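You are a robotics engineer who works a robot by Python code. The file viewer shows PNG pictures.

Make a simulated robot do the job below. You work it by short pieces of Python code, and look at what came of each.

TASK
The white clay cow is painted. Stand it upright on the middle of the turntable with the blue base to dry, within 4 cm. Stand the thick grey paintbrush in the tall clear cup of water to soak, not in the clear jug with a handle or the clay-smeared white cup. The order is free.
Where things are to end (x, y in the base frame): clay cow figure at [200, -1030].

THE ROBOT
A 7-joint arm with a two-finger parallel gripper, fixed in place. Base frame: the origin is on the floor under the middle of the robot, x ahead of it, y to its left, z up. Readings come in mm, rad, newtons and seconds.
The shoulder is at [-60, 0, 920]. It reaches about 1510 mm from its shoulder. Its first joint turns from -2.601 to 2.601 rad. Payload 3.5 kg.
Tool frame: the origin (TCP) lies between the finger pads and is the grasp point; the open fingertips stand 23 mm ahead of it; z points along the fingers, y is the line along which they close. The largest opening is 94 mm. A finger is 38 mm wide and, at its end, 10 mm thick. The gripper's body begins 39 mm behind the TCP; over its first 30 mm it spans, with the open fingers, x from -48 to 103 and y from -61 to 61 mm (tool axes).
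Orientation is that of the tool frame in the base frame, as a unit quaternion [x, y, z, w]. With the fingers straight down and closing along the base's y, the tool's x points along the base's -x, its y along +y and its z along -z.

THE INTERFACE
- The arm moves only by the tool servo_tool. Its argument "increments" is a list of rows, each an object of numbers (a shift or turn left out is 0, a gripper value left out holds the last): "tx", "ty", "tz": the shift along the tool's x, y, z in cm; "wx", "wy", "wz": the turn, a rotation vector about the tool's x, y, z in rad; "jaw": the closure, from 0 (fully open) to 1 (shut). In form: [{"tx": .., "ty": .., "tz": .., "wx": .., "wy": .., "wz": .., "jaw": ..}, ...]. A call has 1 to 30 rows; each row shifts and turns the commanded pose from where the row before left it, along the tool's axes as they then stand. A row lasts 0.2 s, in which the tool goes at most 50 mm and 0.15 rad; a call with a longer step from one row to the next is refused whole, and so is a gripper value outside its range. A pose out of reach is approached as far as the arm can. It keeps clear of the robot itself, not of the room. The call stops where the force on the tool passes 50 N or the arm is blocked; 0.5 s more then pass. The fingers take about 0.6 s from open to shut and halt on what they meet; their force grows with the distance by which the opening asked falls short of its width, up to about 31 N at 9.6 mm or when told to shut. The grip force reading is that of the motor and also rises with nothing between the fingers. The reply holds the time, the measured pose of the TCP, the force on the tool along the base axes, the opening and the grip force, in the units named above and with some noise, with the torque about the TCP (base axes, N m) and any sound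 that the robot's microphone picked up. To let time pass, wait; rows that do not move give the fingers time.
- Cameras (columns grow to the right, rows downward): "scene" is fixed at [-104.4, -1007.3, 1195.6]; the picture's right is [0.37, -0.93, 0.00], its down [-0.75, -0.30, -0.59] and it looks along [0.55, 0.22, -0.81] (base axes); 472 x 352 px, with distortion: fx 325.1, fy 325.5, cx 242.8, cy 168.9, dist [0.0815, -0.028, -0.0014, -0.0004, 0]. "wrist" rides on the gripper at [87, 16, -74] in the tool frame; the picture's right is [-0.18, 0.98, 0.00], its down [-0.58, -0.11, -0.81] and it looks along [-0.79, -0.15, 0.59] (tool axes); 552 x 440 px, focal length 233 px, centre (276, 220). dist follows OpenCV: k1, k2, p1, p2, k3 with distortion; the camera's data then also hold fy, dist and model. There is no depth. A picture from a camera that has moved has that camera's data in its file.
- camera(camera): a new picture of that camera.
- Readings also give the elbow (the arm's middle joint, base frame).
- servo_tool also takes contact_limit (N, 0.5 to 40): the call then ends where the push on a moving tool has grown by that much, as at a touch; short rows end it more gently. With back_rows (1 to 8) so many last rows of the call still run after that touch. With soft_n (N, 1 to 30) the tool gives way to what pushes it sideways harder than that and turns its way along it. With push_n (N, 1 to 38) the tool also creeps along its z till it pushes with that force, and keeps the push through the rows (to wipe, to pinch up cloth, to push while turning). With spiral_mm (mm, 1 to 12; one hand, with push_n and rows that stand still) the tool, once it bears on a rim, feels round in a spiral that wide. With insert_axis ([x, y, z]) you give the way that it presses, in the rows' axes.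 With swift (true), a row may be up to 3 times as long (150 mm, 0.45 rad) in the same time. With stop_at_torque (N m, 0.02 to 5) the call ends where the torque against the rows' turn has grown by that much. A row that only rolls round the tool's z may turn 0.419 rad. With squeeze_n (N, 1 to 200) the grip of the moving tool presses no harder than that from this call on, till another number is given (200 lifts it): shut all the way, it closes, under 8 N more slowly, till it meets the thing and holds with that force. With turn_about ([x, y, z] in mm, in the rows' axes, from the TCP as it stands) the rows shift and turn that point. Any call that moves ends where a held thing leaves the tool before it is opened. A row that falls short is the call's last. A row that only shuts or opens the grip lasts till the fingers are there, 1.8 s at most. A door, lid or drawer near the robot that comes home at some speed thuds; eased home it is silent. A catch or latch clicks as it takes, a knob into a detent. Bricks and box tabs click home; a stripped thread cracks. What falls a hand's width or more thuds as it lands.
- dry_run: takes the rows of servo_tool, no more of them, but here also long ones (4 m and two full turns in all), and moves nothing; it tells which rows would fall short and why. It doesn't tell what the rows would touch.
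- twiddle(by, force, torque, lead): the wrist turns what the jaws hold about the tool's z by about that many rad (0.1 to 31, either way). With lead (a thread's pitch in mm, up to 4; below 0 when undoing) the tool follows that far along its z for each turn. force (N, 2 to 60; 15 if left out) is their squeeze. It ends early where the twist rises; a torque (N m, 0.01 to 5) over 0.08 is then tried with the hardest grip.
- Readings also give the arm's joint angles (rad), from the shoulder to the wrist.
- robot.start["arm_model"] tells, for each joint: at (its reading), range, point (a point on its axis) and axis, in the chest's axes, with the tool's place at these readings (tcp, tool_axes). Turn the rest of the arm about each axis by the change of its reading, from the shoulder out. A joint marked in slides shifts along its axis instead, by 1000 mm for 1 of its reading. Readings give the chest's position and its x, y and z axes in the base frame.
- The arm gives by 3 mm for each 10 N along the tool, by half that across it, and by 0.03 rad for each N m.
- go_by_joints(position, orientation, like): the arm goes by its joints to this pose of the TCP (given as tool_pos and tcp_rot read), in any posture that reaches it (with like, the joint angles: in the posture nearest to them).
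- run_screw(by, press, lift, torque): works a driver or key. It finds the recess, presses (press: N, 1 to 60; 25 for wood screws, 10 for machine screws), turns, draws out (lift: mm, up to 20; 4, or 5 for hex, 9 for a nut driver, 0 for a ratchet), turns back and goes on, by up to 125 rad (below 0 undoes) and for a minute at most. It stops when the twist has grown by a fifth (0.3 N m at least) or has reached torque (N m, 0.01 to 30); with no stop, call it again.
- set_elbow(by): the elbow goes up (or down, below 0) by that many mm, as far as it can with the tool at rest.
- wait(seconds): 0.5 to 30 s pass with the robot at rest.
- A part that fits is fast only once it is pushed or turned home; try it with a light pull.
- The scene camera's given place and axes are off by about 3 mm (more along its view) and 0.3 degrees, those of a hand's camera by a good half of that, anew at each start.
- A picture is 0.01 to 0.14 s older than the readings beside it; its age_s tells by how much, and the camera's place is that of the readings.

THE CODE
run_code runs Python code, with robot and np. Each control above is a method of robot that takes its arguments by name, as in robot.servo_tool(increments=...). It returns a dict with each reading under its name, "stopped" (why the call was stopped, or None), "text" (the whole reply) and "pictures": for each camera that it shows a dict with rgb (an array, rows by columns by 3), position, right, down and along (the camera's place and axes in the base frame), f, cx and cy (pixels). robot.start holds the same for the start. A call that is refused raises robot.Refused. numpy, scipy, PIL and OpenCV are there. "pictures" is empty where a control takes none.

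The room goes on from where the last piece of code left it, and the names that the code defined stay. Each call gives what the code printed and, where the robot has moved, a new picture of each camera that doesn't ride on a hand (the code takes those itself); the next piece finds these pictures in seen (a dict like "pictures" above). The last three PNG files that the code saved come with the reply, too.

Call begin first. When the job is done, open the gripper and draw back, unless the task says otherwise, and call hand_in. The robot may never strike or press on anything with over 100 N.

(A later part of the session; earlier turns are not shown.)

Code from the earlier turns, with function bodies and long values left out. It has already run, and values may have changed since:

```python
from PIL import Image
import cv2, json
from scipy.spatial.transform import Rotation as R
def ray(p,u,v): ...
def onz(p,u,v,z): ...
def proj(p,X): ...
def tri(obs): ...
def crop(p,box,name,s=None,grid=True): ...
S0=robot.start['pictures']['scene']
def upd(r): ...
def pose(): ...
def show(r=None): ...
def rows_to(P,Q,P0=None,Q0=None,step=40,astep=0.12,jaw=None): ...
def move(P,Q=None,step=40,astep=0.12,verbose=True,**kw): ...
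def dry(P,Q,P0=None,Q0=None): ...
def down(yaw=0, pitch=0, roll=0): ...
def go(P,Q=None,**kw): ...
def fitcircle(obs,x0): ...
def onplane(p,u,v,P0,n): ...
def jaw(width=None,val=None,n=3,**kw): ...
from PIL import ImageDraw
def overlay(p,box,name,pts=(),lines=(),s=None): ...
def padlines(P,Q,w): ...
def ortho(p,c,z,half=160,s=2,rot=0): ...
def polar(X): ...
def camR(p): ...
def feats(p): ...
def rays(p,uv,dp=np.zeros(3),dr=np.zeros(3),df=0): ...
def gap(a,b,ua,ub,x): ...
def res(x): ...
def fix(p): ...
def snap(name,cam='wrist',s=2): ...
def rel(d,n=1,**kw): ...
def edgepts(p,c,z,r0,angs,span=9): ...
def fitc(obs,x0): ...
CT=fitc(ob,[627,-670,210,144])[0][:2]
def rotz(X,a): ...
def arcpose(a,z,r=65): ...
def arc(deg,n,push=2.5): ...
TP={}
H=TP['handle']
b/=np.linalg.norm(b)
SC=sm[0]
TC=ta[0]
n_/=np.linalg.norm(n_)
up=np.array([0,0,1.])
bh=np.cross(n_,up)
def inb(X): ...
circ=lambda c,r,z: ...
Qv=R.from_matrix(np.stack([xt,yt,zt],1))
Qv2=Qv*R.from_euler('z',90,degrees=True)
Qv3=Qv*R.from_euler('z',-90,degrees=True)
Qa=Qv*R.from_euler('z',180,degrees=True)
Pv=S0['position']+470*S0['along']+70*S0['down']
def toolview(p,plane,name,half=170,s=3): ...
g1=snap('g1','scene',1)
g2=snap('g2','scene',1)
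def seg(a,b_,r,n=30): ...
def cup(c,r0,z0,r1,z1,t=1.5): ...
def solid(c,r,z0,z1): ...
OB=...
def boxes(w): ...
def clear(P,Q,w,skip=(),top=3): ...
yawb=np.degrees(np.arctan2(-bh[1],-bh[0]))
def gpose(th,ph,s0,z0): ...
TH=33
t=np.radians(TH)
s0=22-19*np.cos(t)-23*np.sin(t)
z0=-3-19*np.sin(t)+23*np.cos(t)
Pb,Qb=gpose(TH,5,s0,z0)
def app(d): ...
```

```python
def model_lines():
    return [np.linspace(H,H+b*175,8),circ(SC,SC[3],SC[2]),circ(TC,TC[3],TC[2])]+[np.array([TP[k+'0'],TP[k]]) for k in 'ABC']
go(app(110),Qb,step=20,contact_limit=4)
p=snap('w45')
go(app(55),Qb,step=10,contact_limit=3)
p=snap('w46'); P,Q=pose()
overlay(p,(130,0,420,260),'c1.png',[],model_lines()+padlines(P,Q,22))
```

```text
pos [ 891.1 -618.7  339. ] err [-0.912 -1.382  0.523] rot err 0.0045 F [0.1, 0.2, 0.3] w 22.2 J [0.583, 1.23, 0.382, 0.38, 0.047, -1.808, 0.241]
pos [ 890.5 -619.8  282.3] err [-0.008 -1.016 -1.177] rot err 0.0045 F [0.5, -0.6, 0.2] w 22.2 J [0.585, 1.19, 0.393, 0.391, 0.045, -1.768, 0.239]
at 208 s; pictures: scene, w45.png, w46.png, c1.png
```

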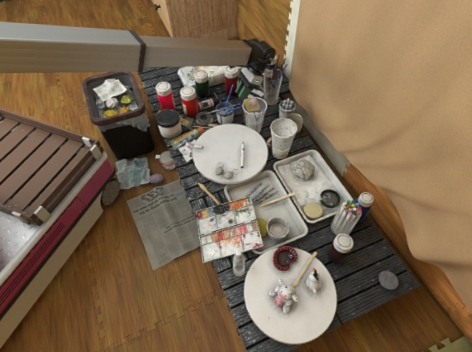

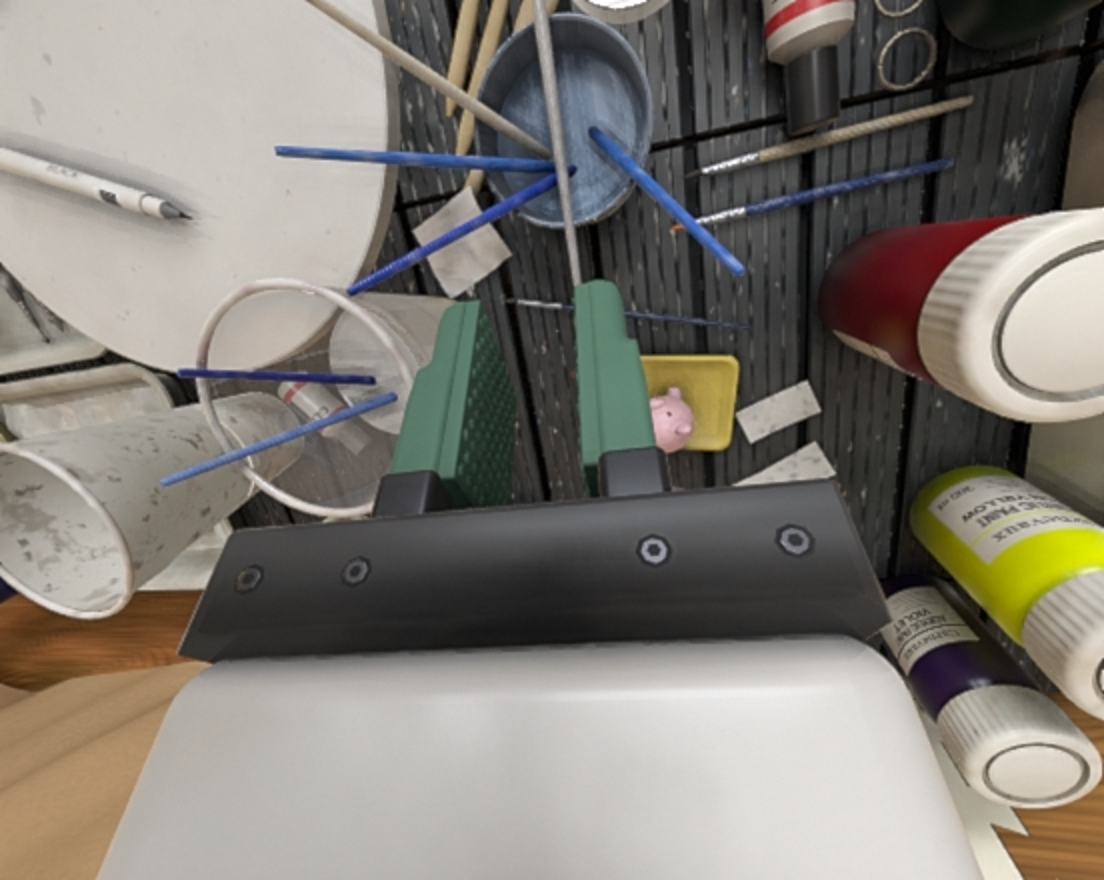

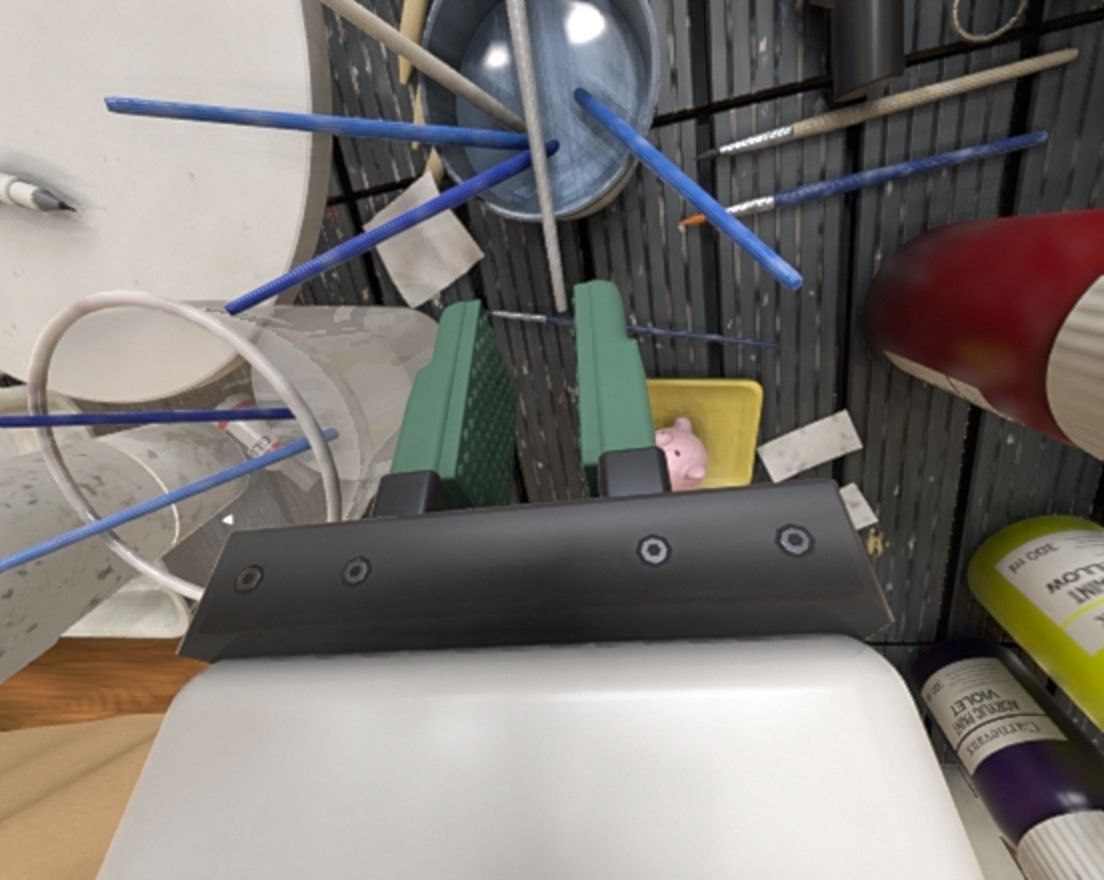

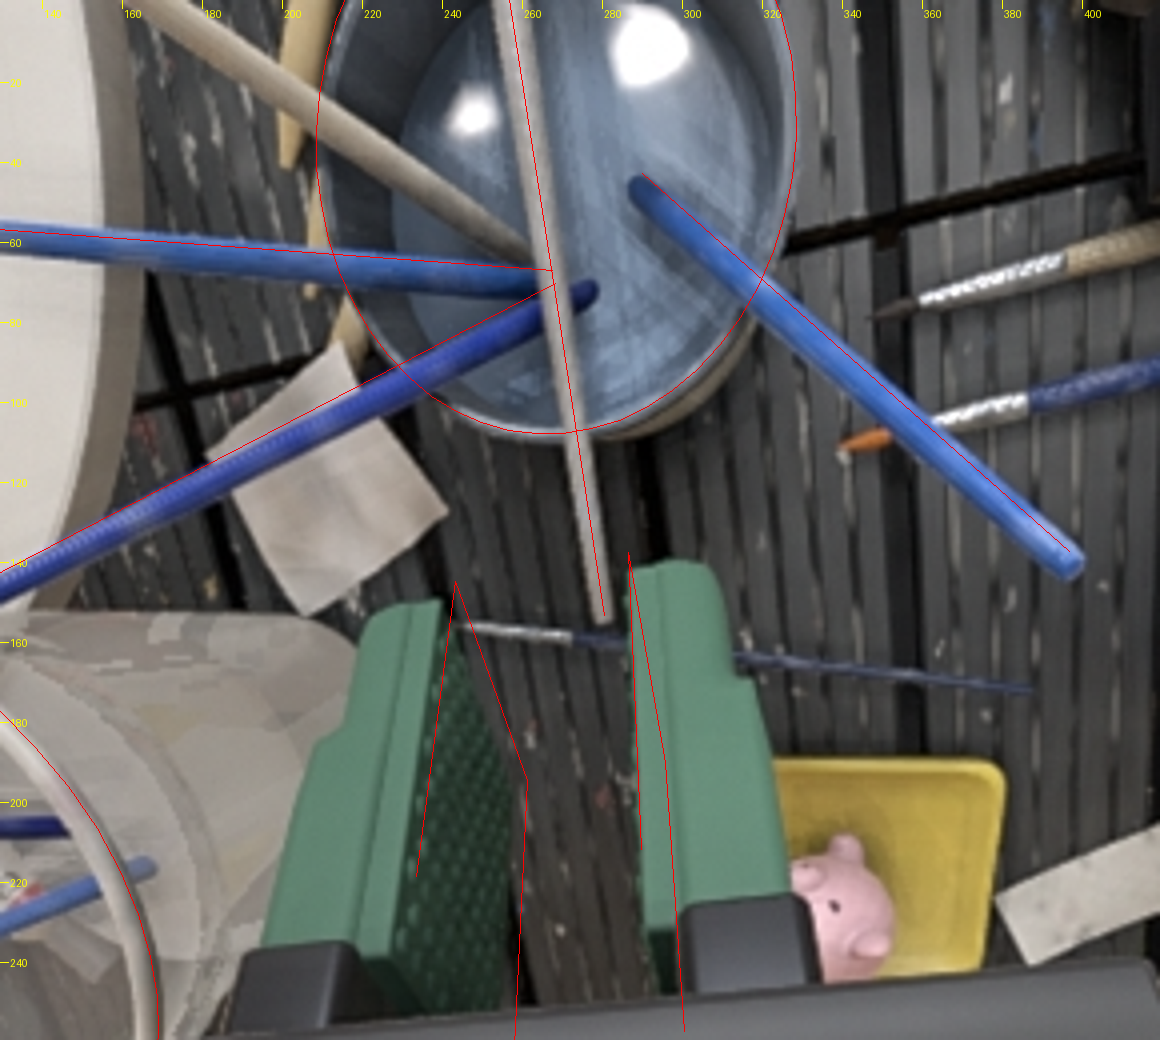

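```python
dry(Pb,Qb)
go(app(25),Qb,step=6,contact_limit=2.5)
p=snap('w47')
go(app(3),Qb,step=4,contact_limit=2.5)
p=snap('w48'); P,Q=pose()
overlay(p,(160,60,380,260),'c1.png',[],model_lines()+padlines(P,Q,22))
print('handle in tool',Q.inv().apply(H-P),Q.inv().apply(b))
```

```text
every row is in reach
pos [ 887.5 -616.1  254.1] err [0.899 1.256 0.623] rot err 0.0058 F [0.4, 0.3, -0.1] w 22.2 J [0.583, 1.169, 0.396, 0.394, 0.044, -1.749, 0.232]
pos [ 880.6 -615.2  233.2] err [-1.216 -0.86   1.723] rot err 0.0081 F [-0.1, -0.1, 0.6] w 22.2 J [0.585, 1.152, 0.396, 0.394, 0.042, -1.726, 0.237]
handle in tool [ 0.205  1.691 12.634] [ 0.851 -0.006  0.525]
at 212 s; pictures: scene, w47.png, w48.png, c1.png
```

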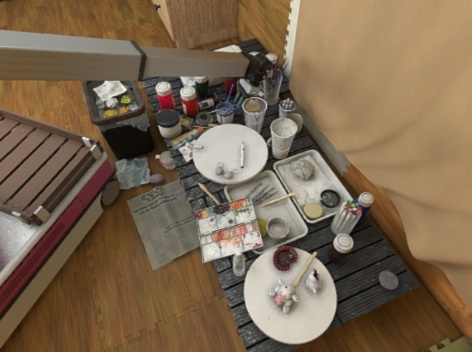

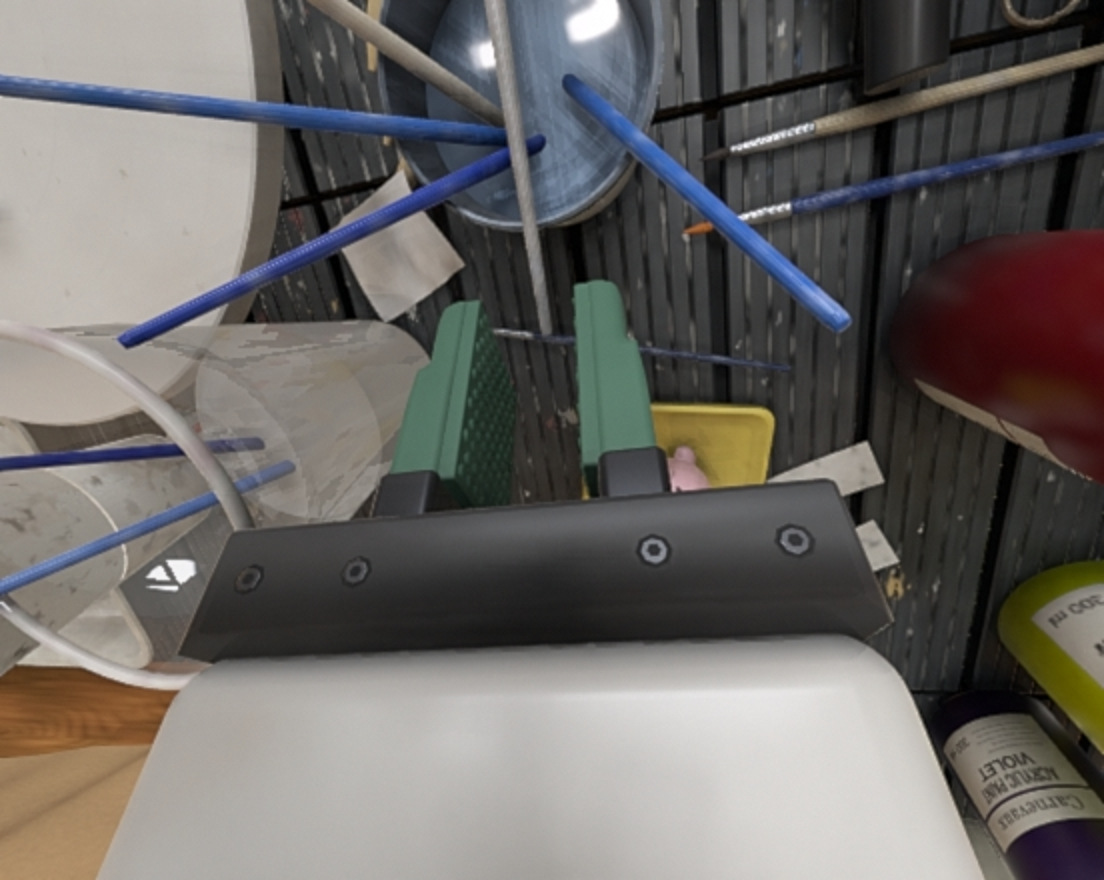

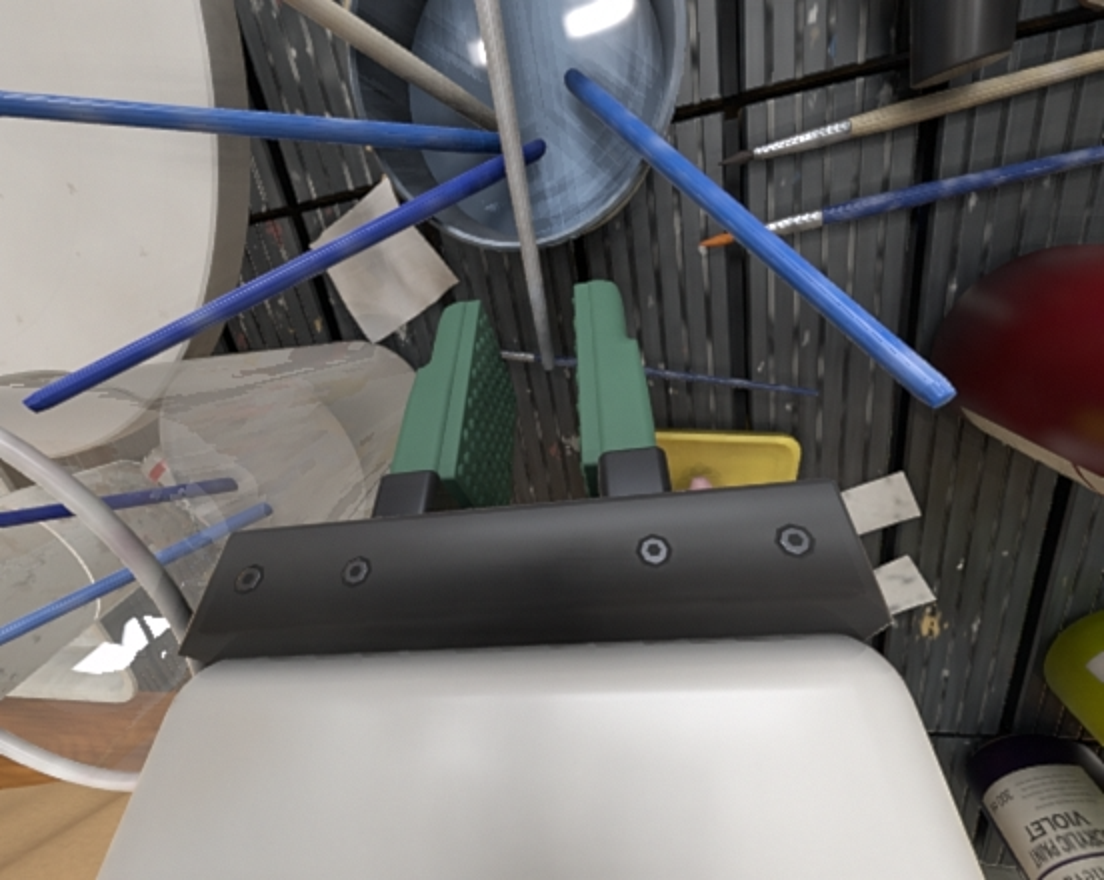

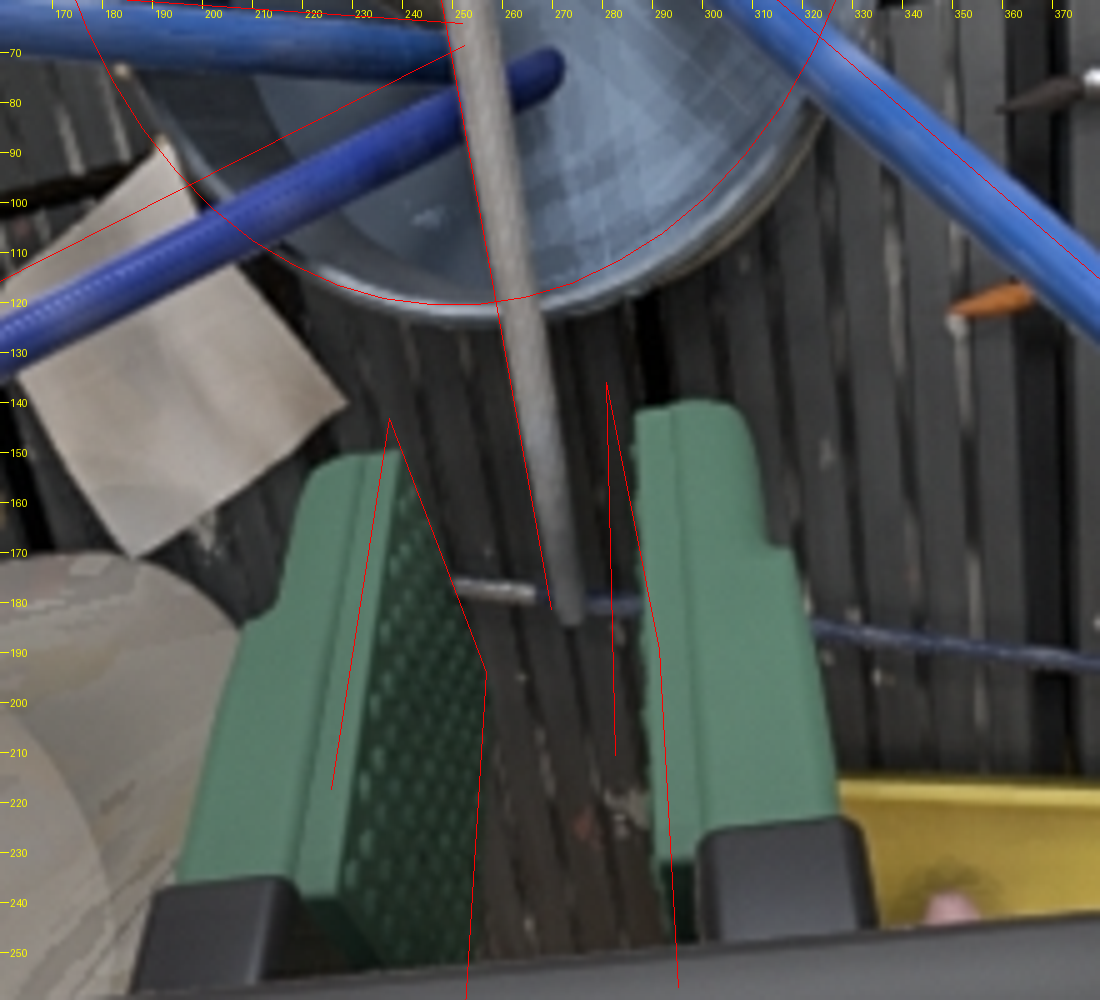

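```python
P,Q=pose()
rel(Q.apply([0,1.2,0])-up*5.0+bh*1.5,n=3,contact_limit=2.5)
upd(robot.wait(seconds=0.5))
p=snap('w49')
jaw(10,n=4)
p=snap('w50')
r=jaw(val=1.0,n=6,squeeze_n=20)
r=upd(robot.wait(seconds=0.7)); show()
p=snap('w51')
```

```text
rel None [881.3, -612.2, 227.8] F [0.3, -0.1, 0.3] w 22.2 0.2
jaw 10.3 0.0 [-1.0, -1.0, 0.3] None
jaw 2.6 18.9 [0.6, 0.2, 1.8] None
{'clock': 217.5, 'stopped': None, 'tool_pos': [880.1, -611.7, 228.2], 'tcp_rot': [0.386, 0.876, 0.069, -0.28], 'contact_force': [-0.3, 0.0, 0.2], 'moment': [0.0, 0.03, 0.06], 'grip_width': 2.6, 'grip_force': 18.8, 'joint angles': [0.583, 1.148, 0.398, 0.396, 0.042, -1.731, 0.241]}
at 218 s; pictures: scene, w49.png, w50.png, w51.png
```

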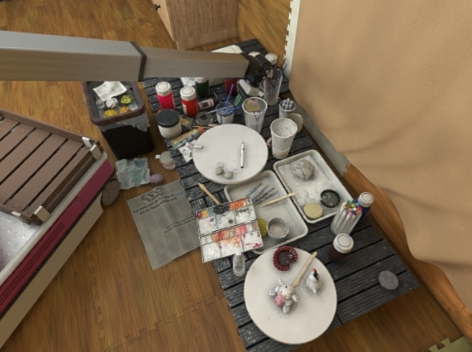

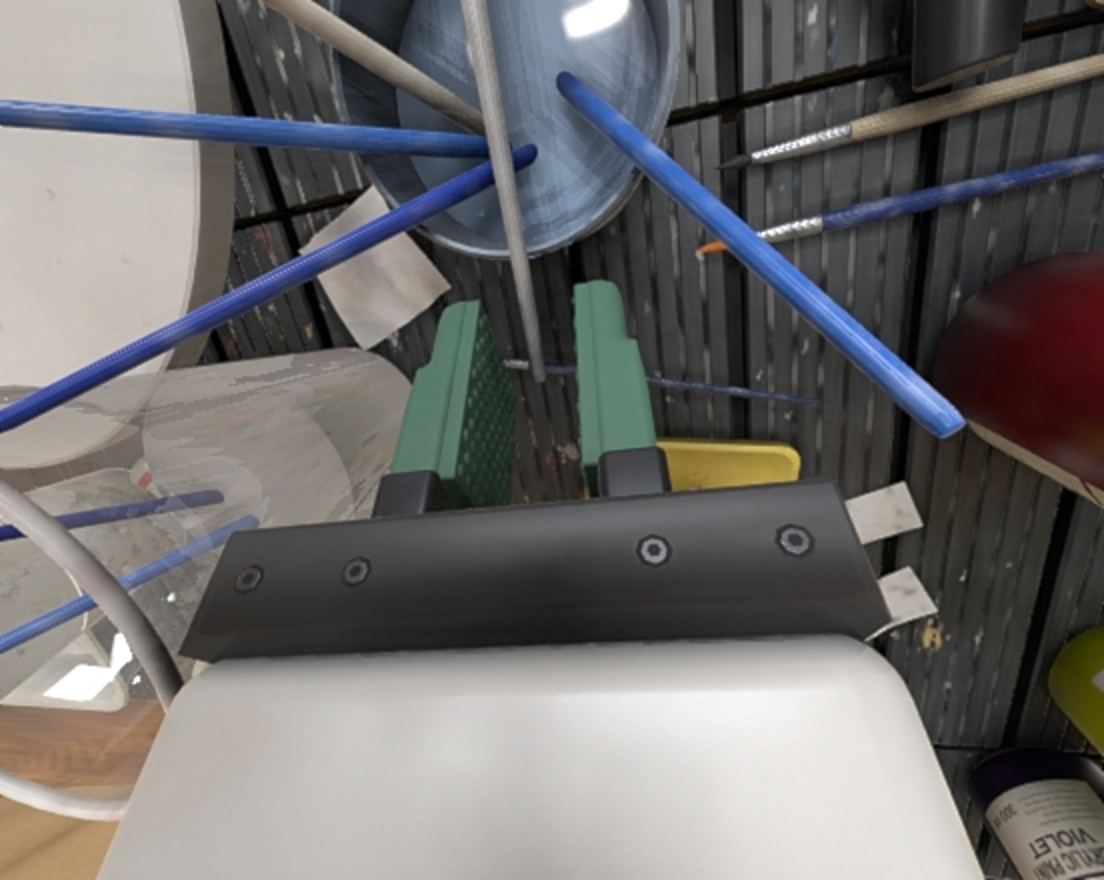

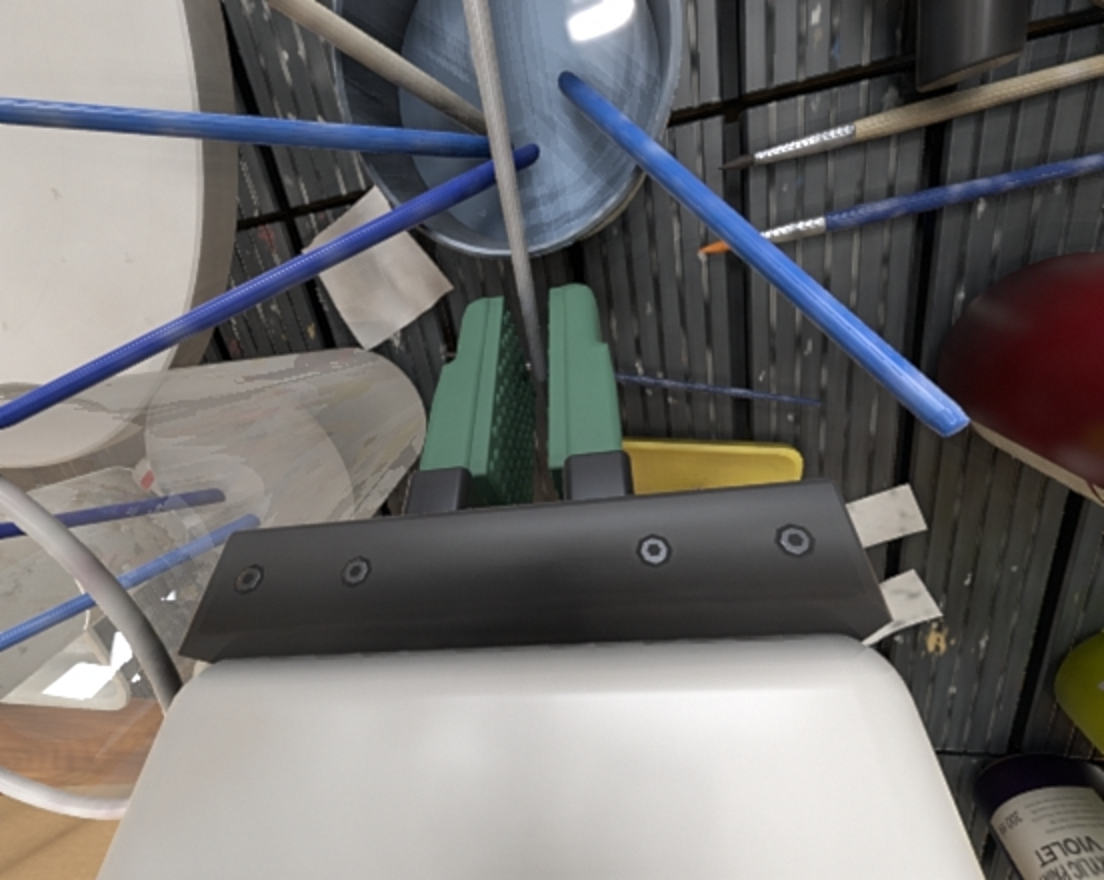

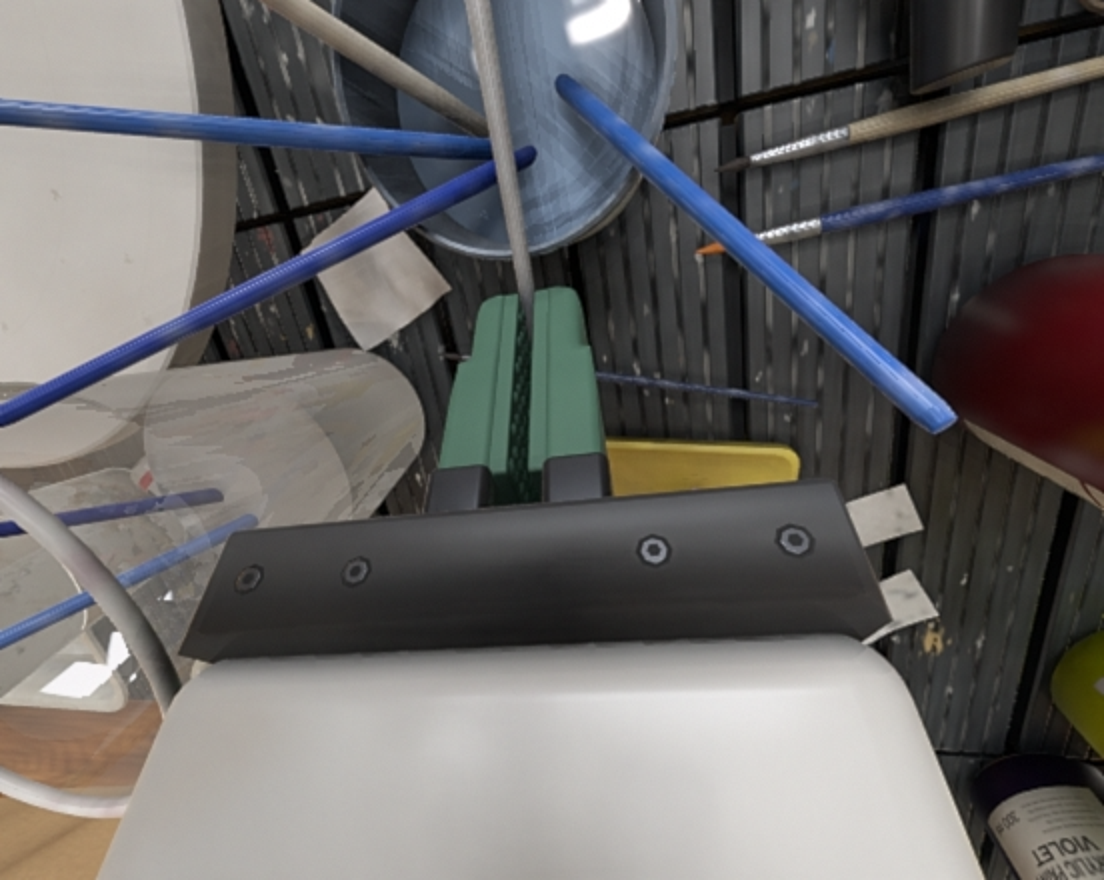

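```python
Pg2,Qg2=pose()
Ht=Qg2.inv().apply(H-Pg2); bt=Qg2.inv().apply(b); print(Ht,bt)
rel(up*4,n=2,contact_limit=3)
rel(app(14)-app(4),n=3,contact_limit=3)
upd(robot.wait(seconds=0.7))
p=snap('w52')
rel(app(40)-app(14),n=5,contact_limit=3)
upd(robot.wait(seconds=0.7))
p=snap('w53')
crop(snap('sc','scene',1),(180,40,310,140),'c1.png')
```

```text
[ 0.31  -0.785  7.06 ] [ 0.846 -0.005  0.533]
rel None [881.2, -610.4, 231.5] F [0.2, 0.0, -0.2] w 2.6 18.9
rel None [884.5, -613.7, 242.2] F [0.3, 0.1, -0.2] w 2.6 18.9
rel None [889.5, -618.6, 267.6] F [0.6, -0.3, 0.8] w 2.6 18.7
at 222 s; pictures: scene, w53.png, sc.png, c1.png
```

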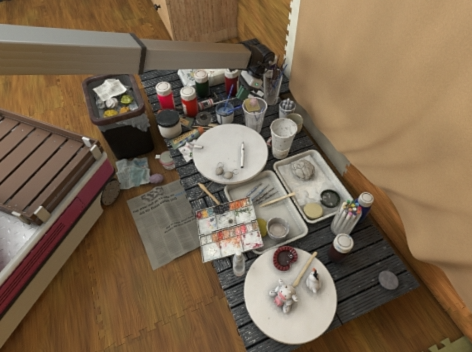

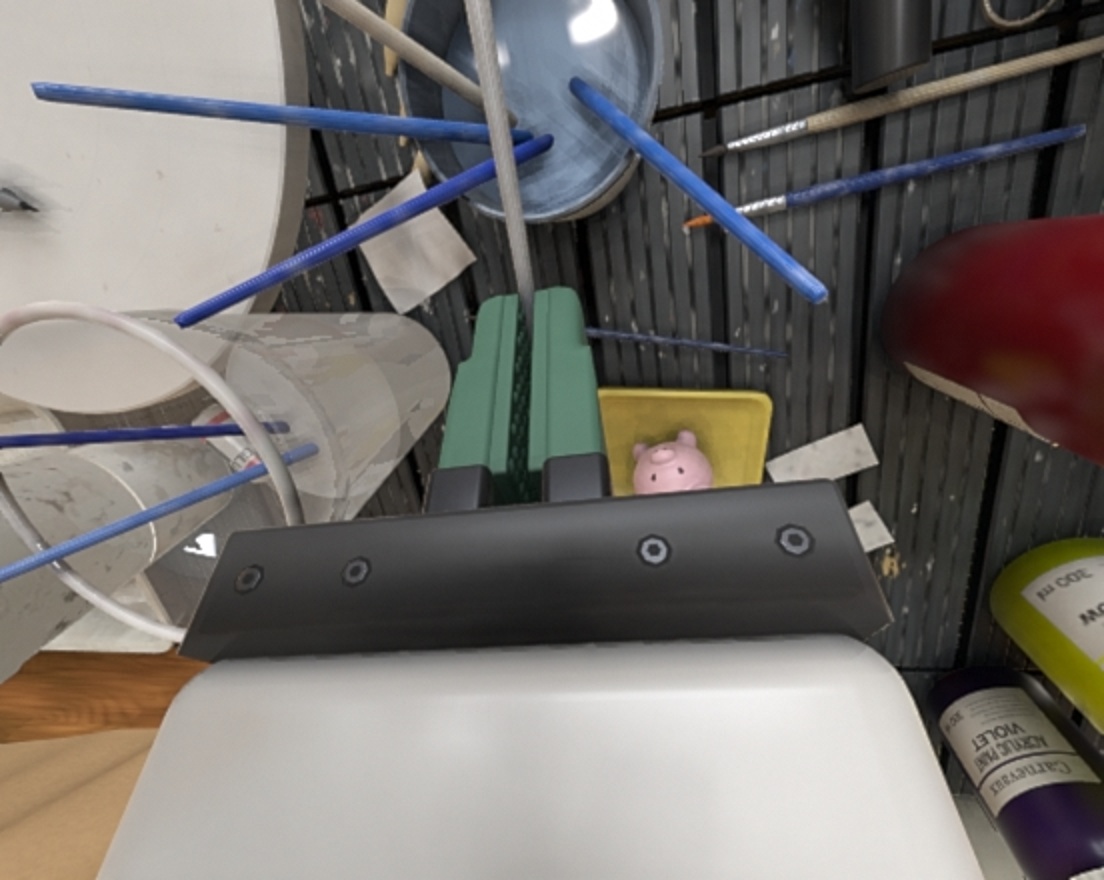

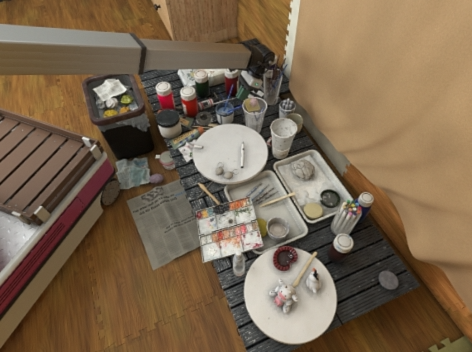

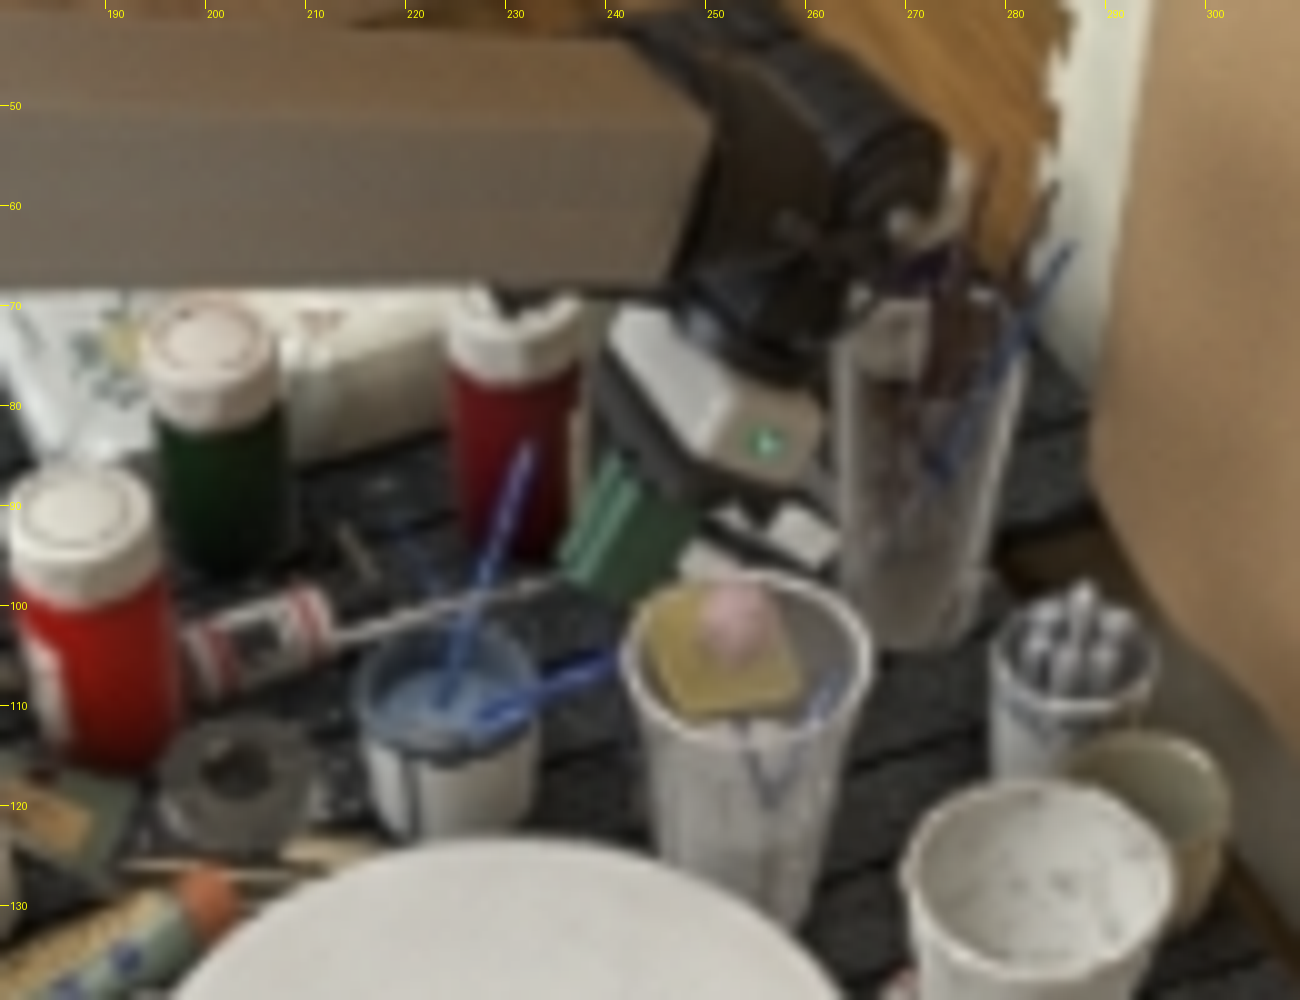

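```python
rel(app(130)-app(40),n=10)
go(app(230)+bh*30,Qg2,step=20)
Lb=175.
Ht=np.array([0.3,0,7.0]); bt=np.array([0.846,0,0.533]); bt/=np.linalg.norm(bt)
def bclear(P,Q,top=3):
    pts=P+Q.apply(Ht+np.outer(np.linspace(0,Lb,60),bt)); out=[]
    for k in ('tall','tblue','tdark','B','A','white','plate'):
        o=OB[k]; d=np.linalg.norm(pts[:,None]-o[None,:,:3],axis=2)-o[None,:,3]-3; out.append((round(float(d.min()),1),k))
    return sorted(out)[:top]
def rpose(tipxyz,h,tau):
    Q=down(h,tau); return np.array(tipxyz,float)-Q.apply(Ht+Lb*bt),Q
for h in (-10,0,10,20):
  for tau in (36,40):
    hv=np.array([np.cos(np.radians(h)),np.sin(np.radians(h))]); lv=np.array([-hv[1],hv[0]])
    tipf=np.r_[TC[:2]-17*hv+9*lv,166]
    P,Q=rpose(tipf,h,tau); print(h,tau,tipf,P,clear(P,Q,16),bclear(P,Q))
```

```text
rel None [890.9, -614.1, 357.3] F [0.2, 0.1, 1.1] w 2.6 19.5
pos [ 871.2 -596.8  456.5] err [ 0.135 -0.959 -1.977] rot err 0.0028 F [0.0, 0.3, 0.3] w 2.6 J [0.576, 1.312, 0.351, 0.351, 0.047, -1.894, 0.253]
-10 36 [ 803.034 -686.29   166.   ] [ 863.189 -696.897  334.338] [(10.3, 'tall', 'tip'), (11.2, 'tall', 'tip'), (28.9, 'tall', 'fin')] [(7.8, 'tall'), (11.3, 'tblue'), (15.7, 'tdark')]
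-10 40 [ 803.034 -686.29   166.   ] [ 851.479 -694.832  338.189] [(15.0, 'tall', 'tip'), (19.7, 'tall', 'tip'), (30.9, 'tblue', 'house')] [(8.2, 'tall'), (13.5, 'tblue'), (15.9, 'tdark')]
0 36 [ 801.212 -689.105  166.   ] [ 862.296 -689.105  334.338] [(10.3, 'tall', 'tip'), (11.3, 'tall', 'tip'), (29.0, 'tall', 'fin')] [(7.7, 'tall'), (12.4, 'tblue'), (15.8, 'tdark')]
0 40 [ 801.212 -689.105  166.   ] [ 850.405 -689.105  338.189] [(15.2, 'tall', 'tip'), (19.6, 'tall', 'tip'), (31.6, 'tblue', 'house')] [(8.2, 'tall'), (14.3, 'tblue'), (15.7, 'tdark')]
10 36 [ 799.908 -692.194  166.   ] [ 860.064 -681.587  334.338] [(10.3, 'tall', 'tip'), (11.3, 'tall', 'tip'), (28.9, 'tall', 'fin')] [(7.7, 'tall'), (13.4, 'tblue'), (15.7, 'tdark')]
10 40 [ 799.908 -692.194  166.   ] [ 848.353 -683.652  338.189] [(15.0, 'tall', 'tip'), (19.6, 'tall', 'tip'), (33.3, 'tall', 'fin')] [(8.2, 'tall'), (14.9, 'tblue'), (15.3, 'tdark')]
20 36 [ 799.16  -695.462  166.   ] [ 856.56  -674.57   334.338] [(10.3, 'tall', 'tip'), (11.2, 'tall', 'tip'), (28.9, 'tall', 'fin')] [(7.8, 'tall'), (14.2, 'tblue'), (15.4, 'tdark')]
20 40 [ 799.16  -695.462  166.   ] [ 845.385 -678.637  338.189] [(15.1, 'tall', 'tip'), (19.7, 'tall', 'tip'), (33.3, 'tall', 'fin')] [(8.3, 'tall'), (14.6, 'tdark'), (15.3, 'tblue')]
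at 227 s; pictures: scene
```

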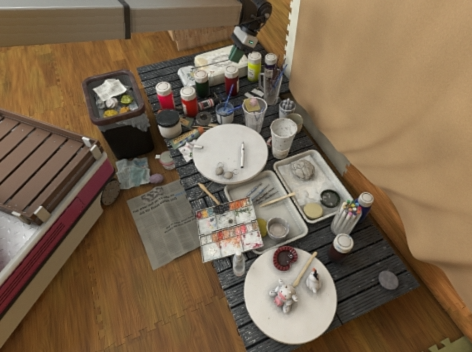

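```python
go([800,-620,530],Qg2,step=25)
go([660,-720,560],down(-60,38),step=15,astep=0.08)
sc=snap('sc','scene',1); P,Q=pose()
line=P+Q.apply(Ht+np.outer([0,22,157,Lb],bt)); uv=proj(sc,line); print(uv,line)
u,v=uv.mean(0).astype(int)
overlay(sc,(u-55,v-50,u+55,v+45),'c1.png',list(line))
p=snap('w54')
```

```text
pos [ 854.  -601.8  475.9] err [ 54.   18.2 -54.1] rot err 0.002 F [0.2, 0.2, 0.0] w 2.6 J [0.588, 1.325, 0.344, 0.342, 0.04, -1.906, 0.243]
pos [ 658.7 -720.4  560.8] err [-1.3 -0.4  0.8] rot err 0.0042 F [1.5, -0.2, -0.3] w 2.6 J [0.756, 1.332, 0.202, 0.201, -0.276, -0.707, 0.442]
[[248.026  76.877]
 [245.57   82.655]
 [232.107 114.251]
 [230.494 118.026]] [[ 660.743 -723.925  555.1  ]
 [ 656.966 -717.511  534.398]
 [ 633.79  -678.149  407.36 ]
 [ 630.7   -672.9    390.422]]
at 233 s; pictures: scene, sc.png, c1.png, w54.png
```

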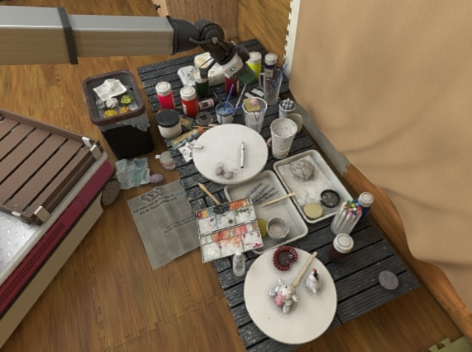

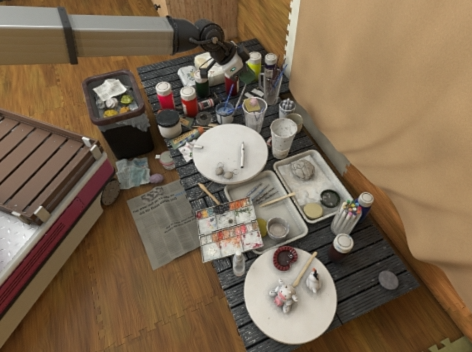

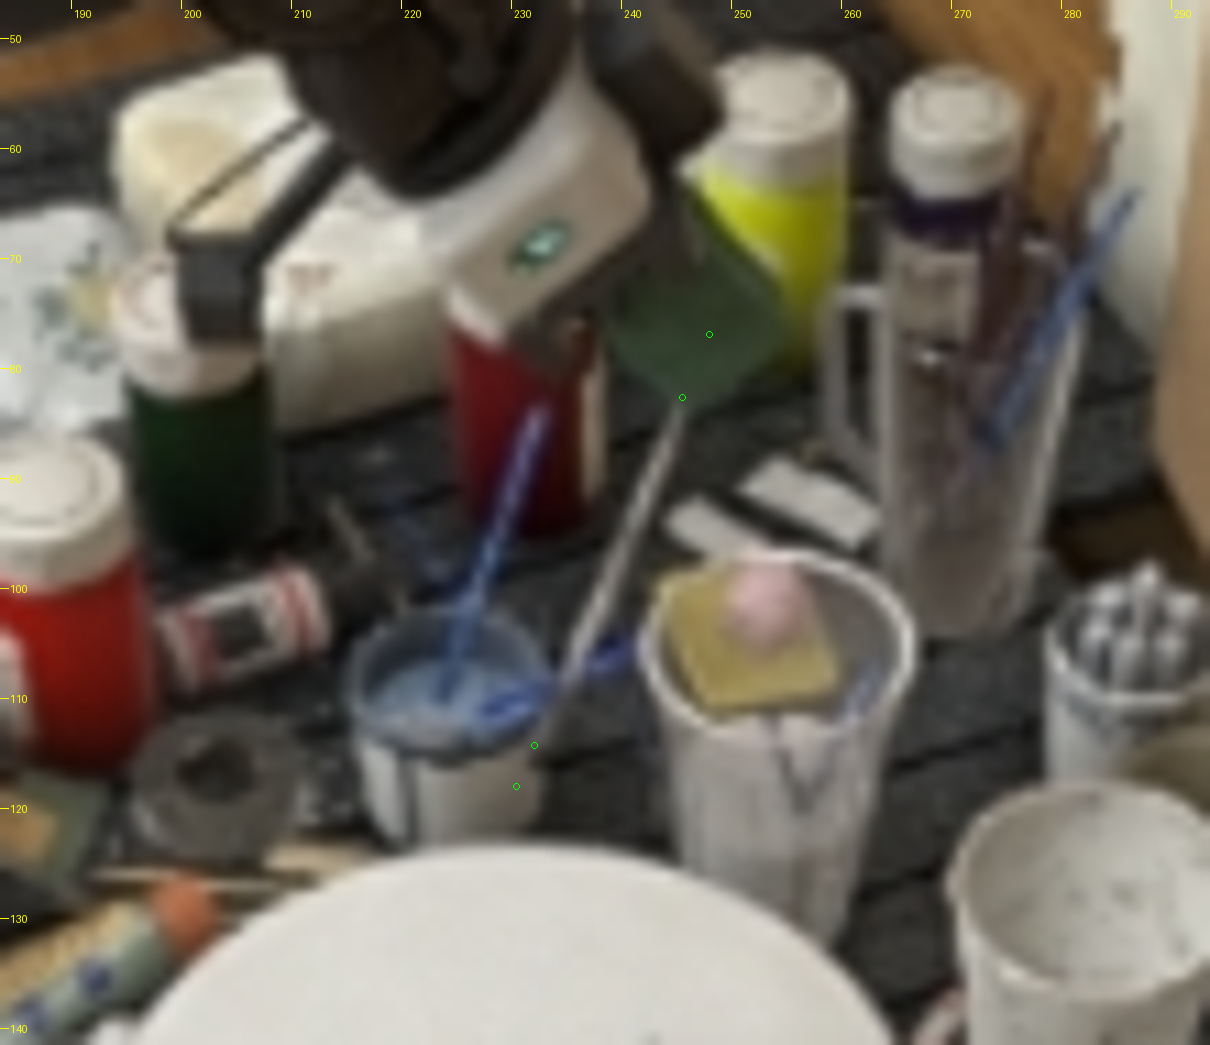

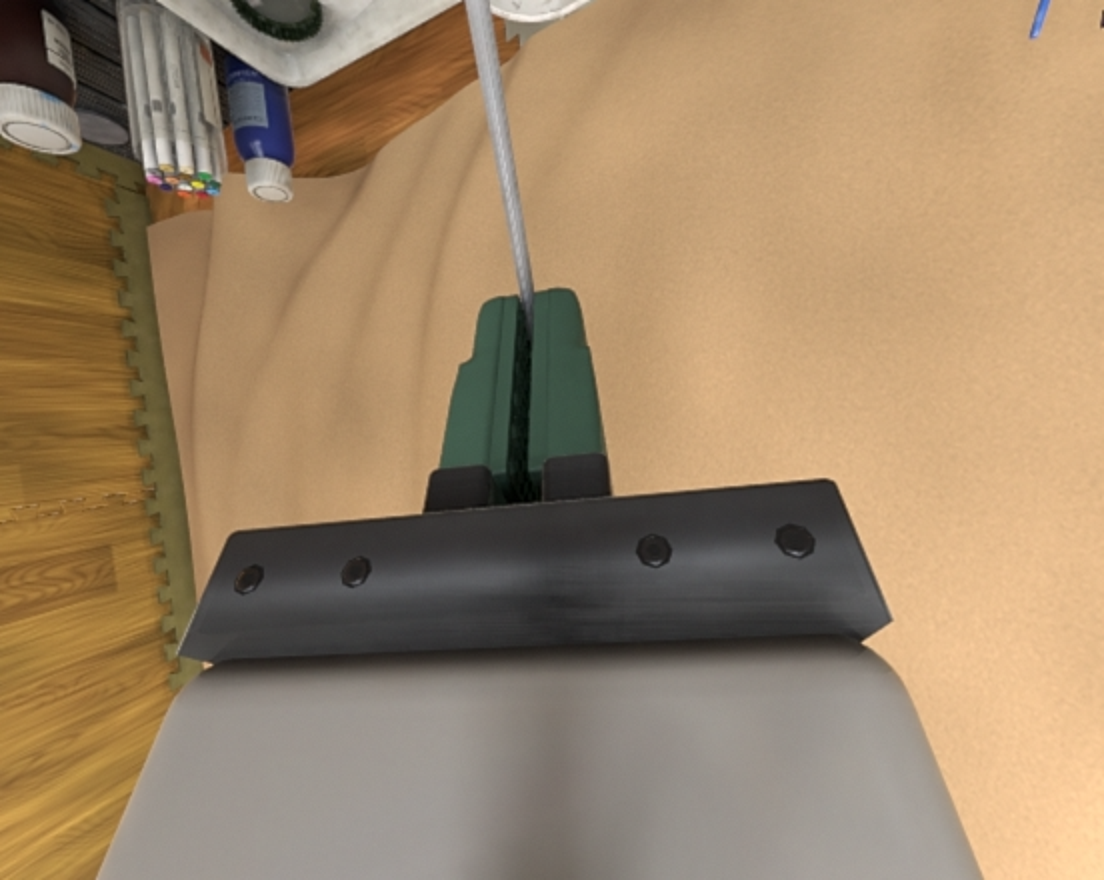

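```python
h=5; tau=38
hv=np.array([np.cos(np.radians(h)),np.sin(np.radians(h))]); lv=np.array([-hv[1],hv[0]])
tipf=np.r_[TC[:2]-17*hv+9*lv,166]; tip0=np.r_[TC[:2]+10*hv+10*lv,305]
for f in np.linspace(0,1,8):
    P,Q=rpose(tip0+(tipf-tip0)*f,h,tau); print(round(f,2),clear(P,Q,16,top=1),bclear(P,Q))
Pr,Qr=rpose(tip0+[0,0,75],h,tau); dry(Pr,Qr); dry(rpose(tipf,h,tau)[0],Qr)
go(Pr,Qr,step=20,astep=0.1)
go(rpose(tip0,h,tau)[0],Qr,step=12)
sc=snap('sc','scene',1); P,Q=pose()
line=P+Q.apply(Ht+np.outer([0,22,157,Lb],bt)); print(line)
overlay(sc,(205,35,315,140),'c1.png',list(line),[circ(TC,TC[3],TC[2])])
p=snap('w55')
```

```text
0.0 [(145.8, 'tblue', 'cam')] [(31.3, 'tall'), (41.0, 'B'), (47.4, 'tdark')]
0.14 [(128.8, 'tdark', 'cam')] [(28.9, 'tall'), (35.9, 'B'), (36.9, 'tdark')]
0.29 [(110.2, 'tdark', 'cam')] [(26.4, 'tall'), (27.2, 'tdark'), (29.2, 'tblue')]
0.43 [(91.8, 'tall', 'tip')] [(19.3, 'tdark'), (21.8, 'tblue'), (23.8, 'tall')]
0.57 [(71.8, 'tall', 'tip')] [(15.4, 'tdark'), (18.3, 'tblue'), (21.0, 'tall')]
0.71 [(52.0, 'tall', 'tip')] [(15.4, 'tdark'), (16.7, 'tblue'), (18.3, 'tall')]
0.86 [(32.1, 'tall', 'tip')] [(13.5, 'tall'), (15.2, 'tblue'), (15.5, 'tdark')]
1.0 [(12.5, 'tall', 'tip')] [(8.3, 'tall'), (13.7, 'tblue'), (15.6, 'tdark')]
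every row is in reach
every row is in reach
pos [ 882.  -682.9  546.9] err [-0.265 -0.437 -3.467] rot err 0.0048 F [0.0, 0.1, -0.1] w 2.6 J [0.689, 1.356, 0.286, 0.284, 0.569, -0.929, -1.021]
pos [ 885.9 -681.3  478. ] err [3.635 1.163 2.633] rot err 0.0062 F [-0.4, 0.4, -0.5] w 2.6 J [0.689, 1.297, 0.295, 0.295, 0.599, -0.883, -1.07]
[[ 889.977 -680.913  472.315]
 [ 882.634 -681.545  451.586]
 [ 837.579 -685.425  324.385]
 [ 831.572 -685.942  307.425]]
at 238 s; pictures: scene, sc.png, c1.png, w55.png
```

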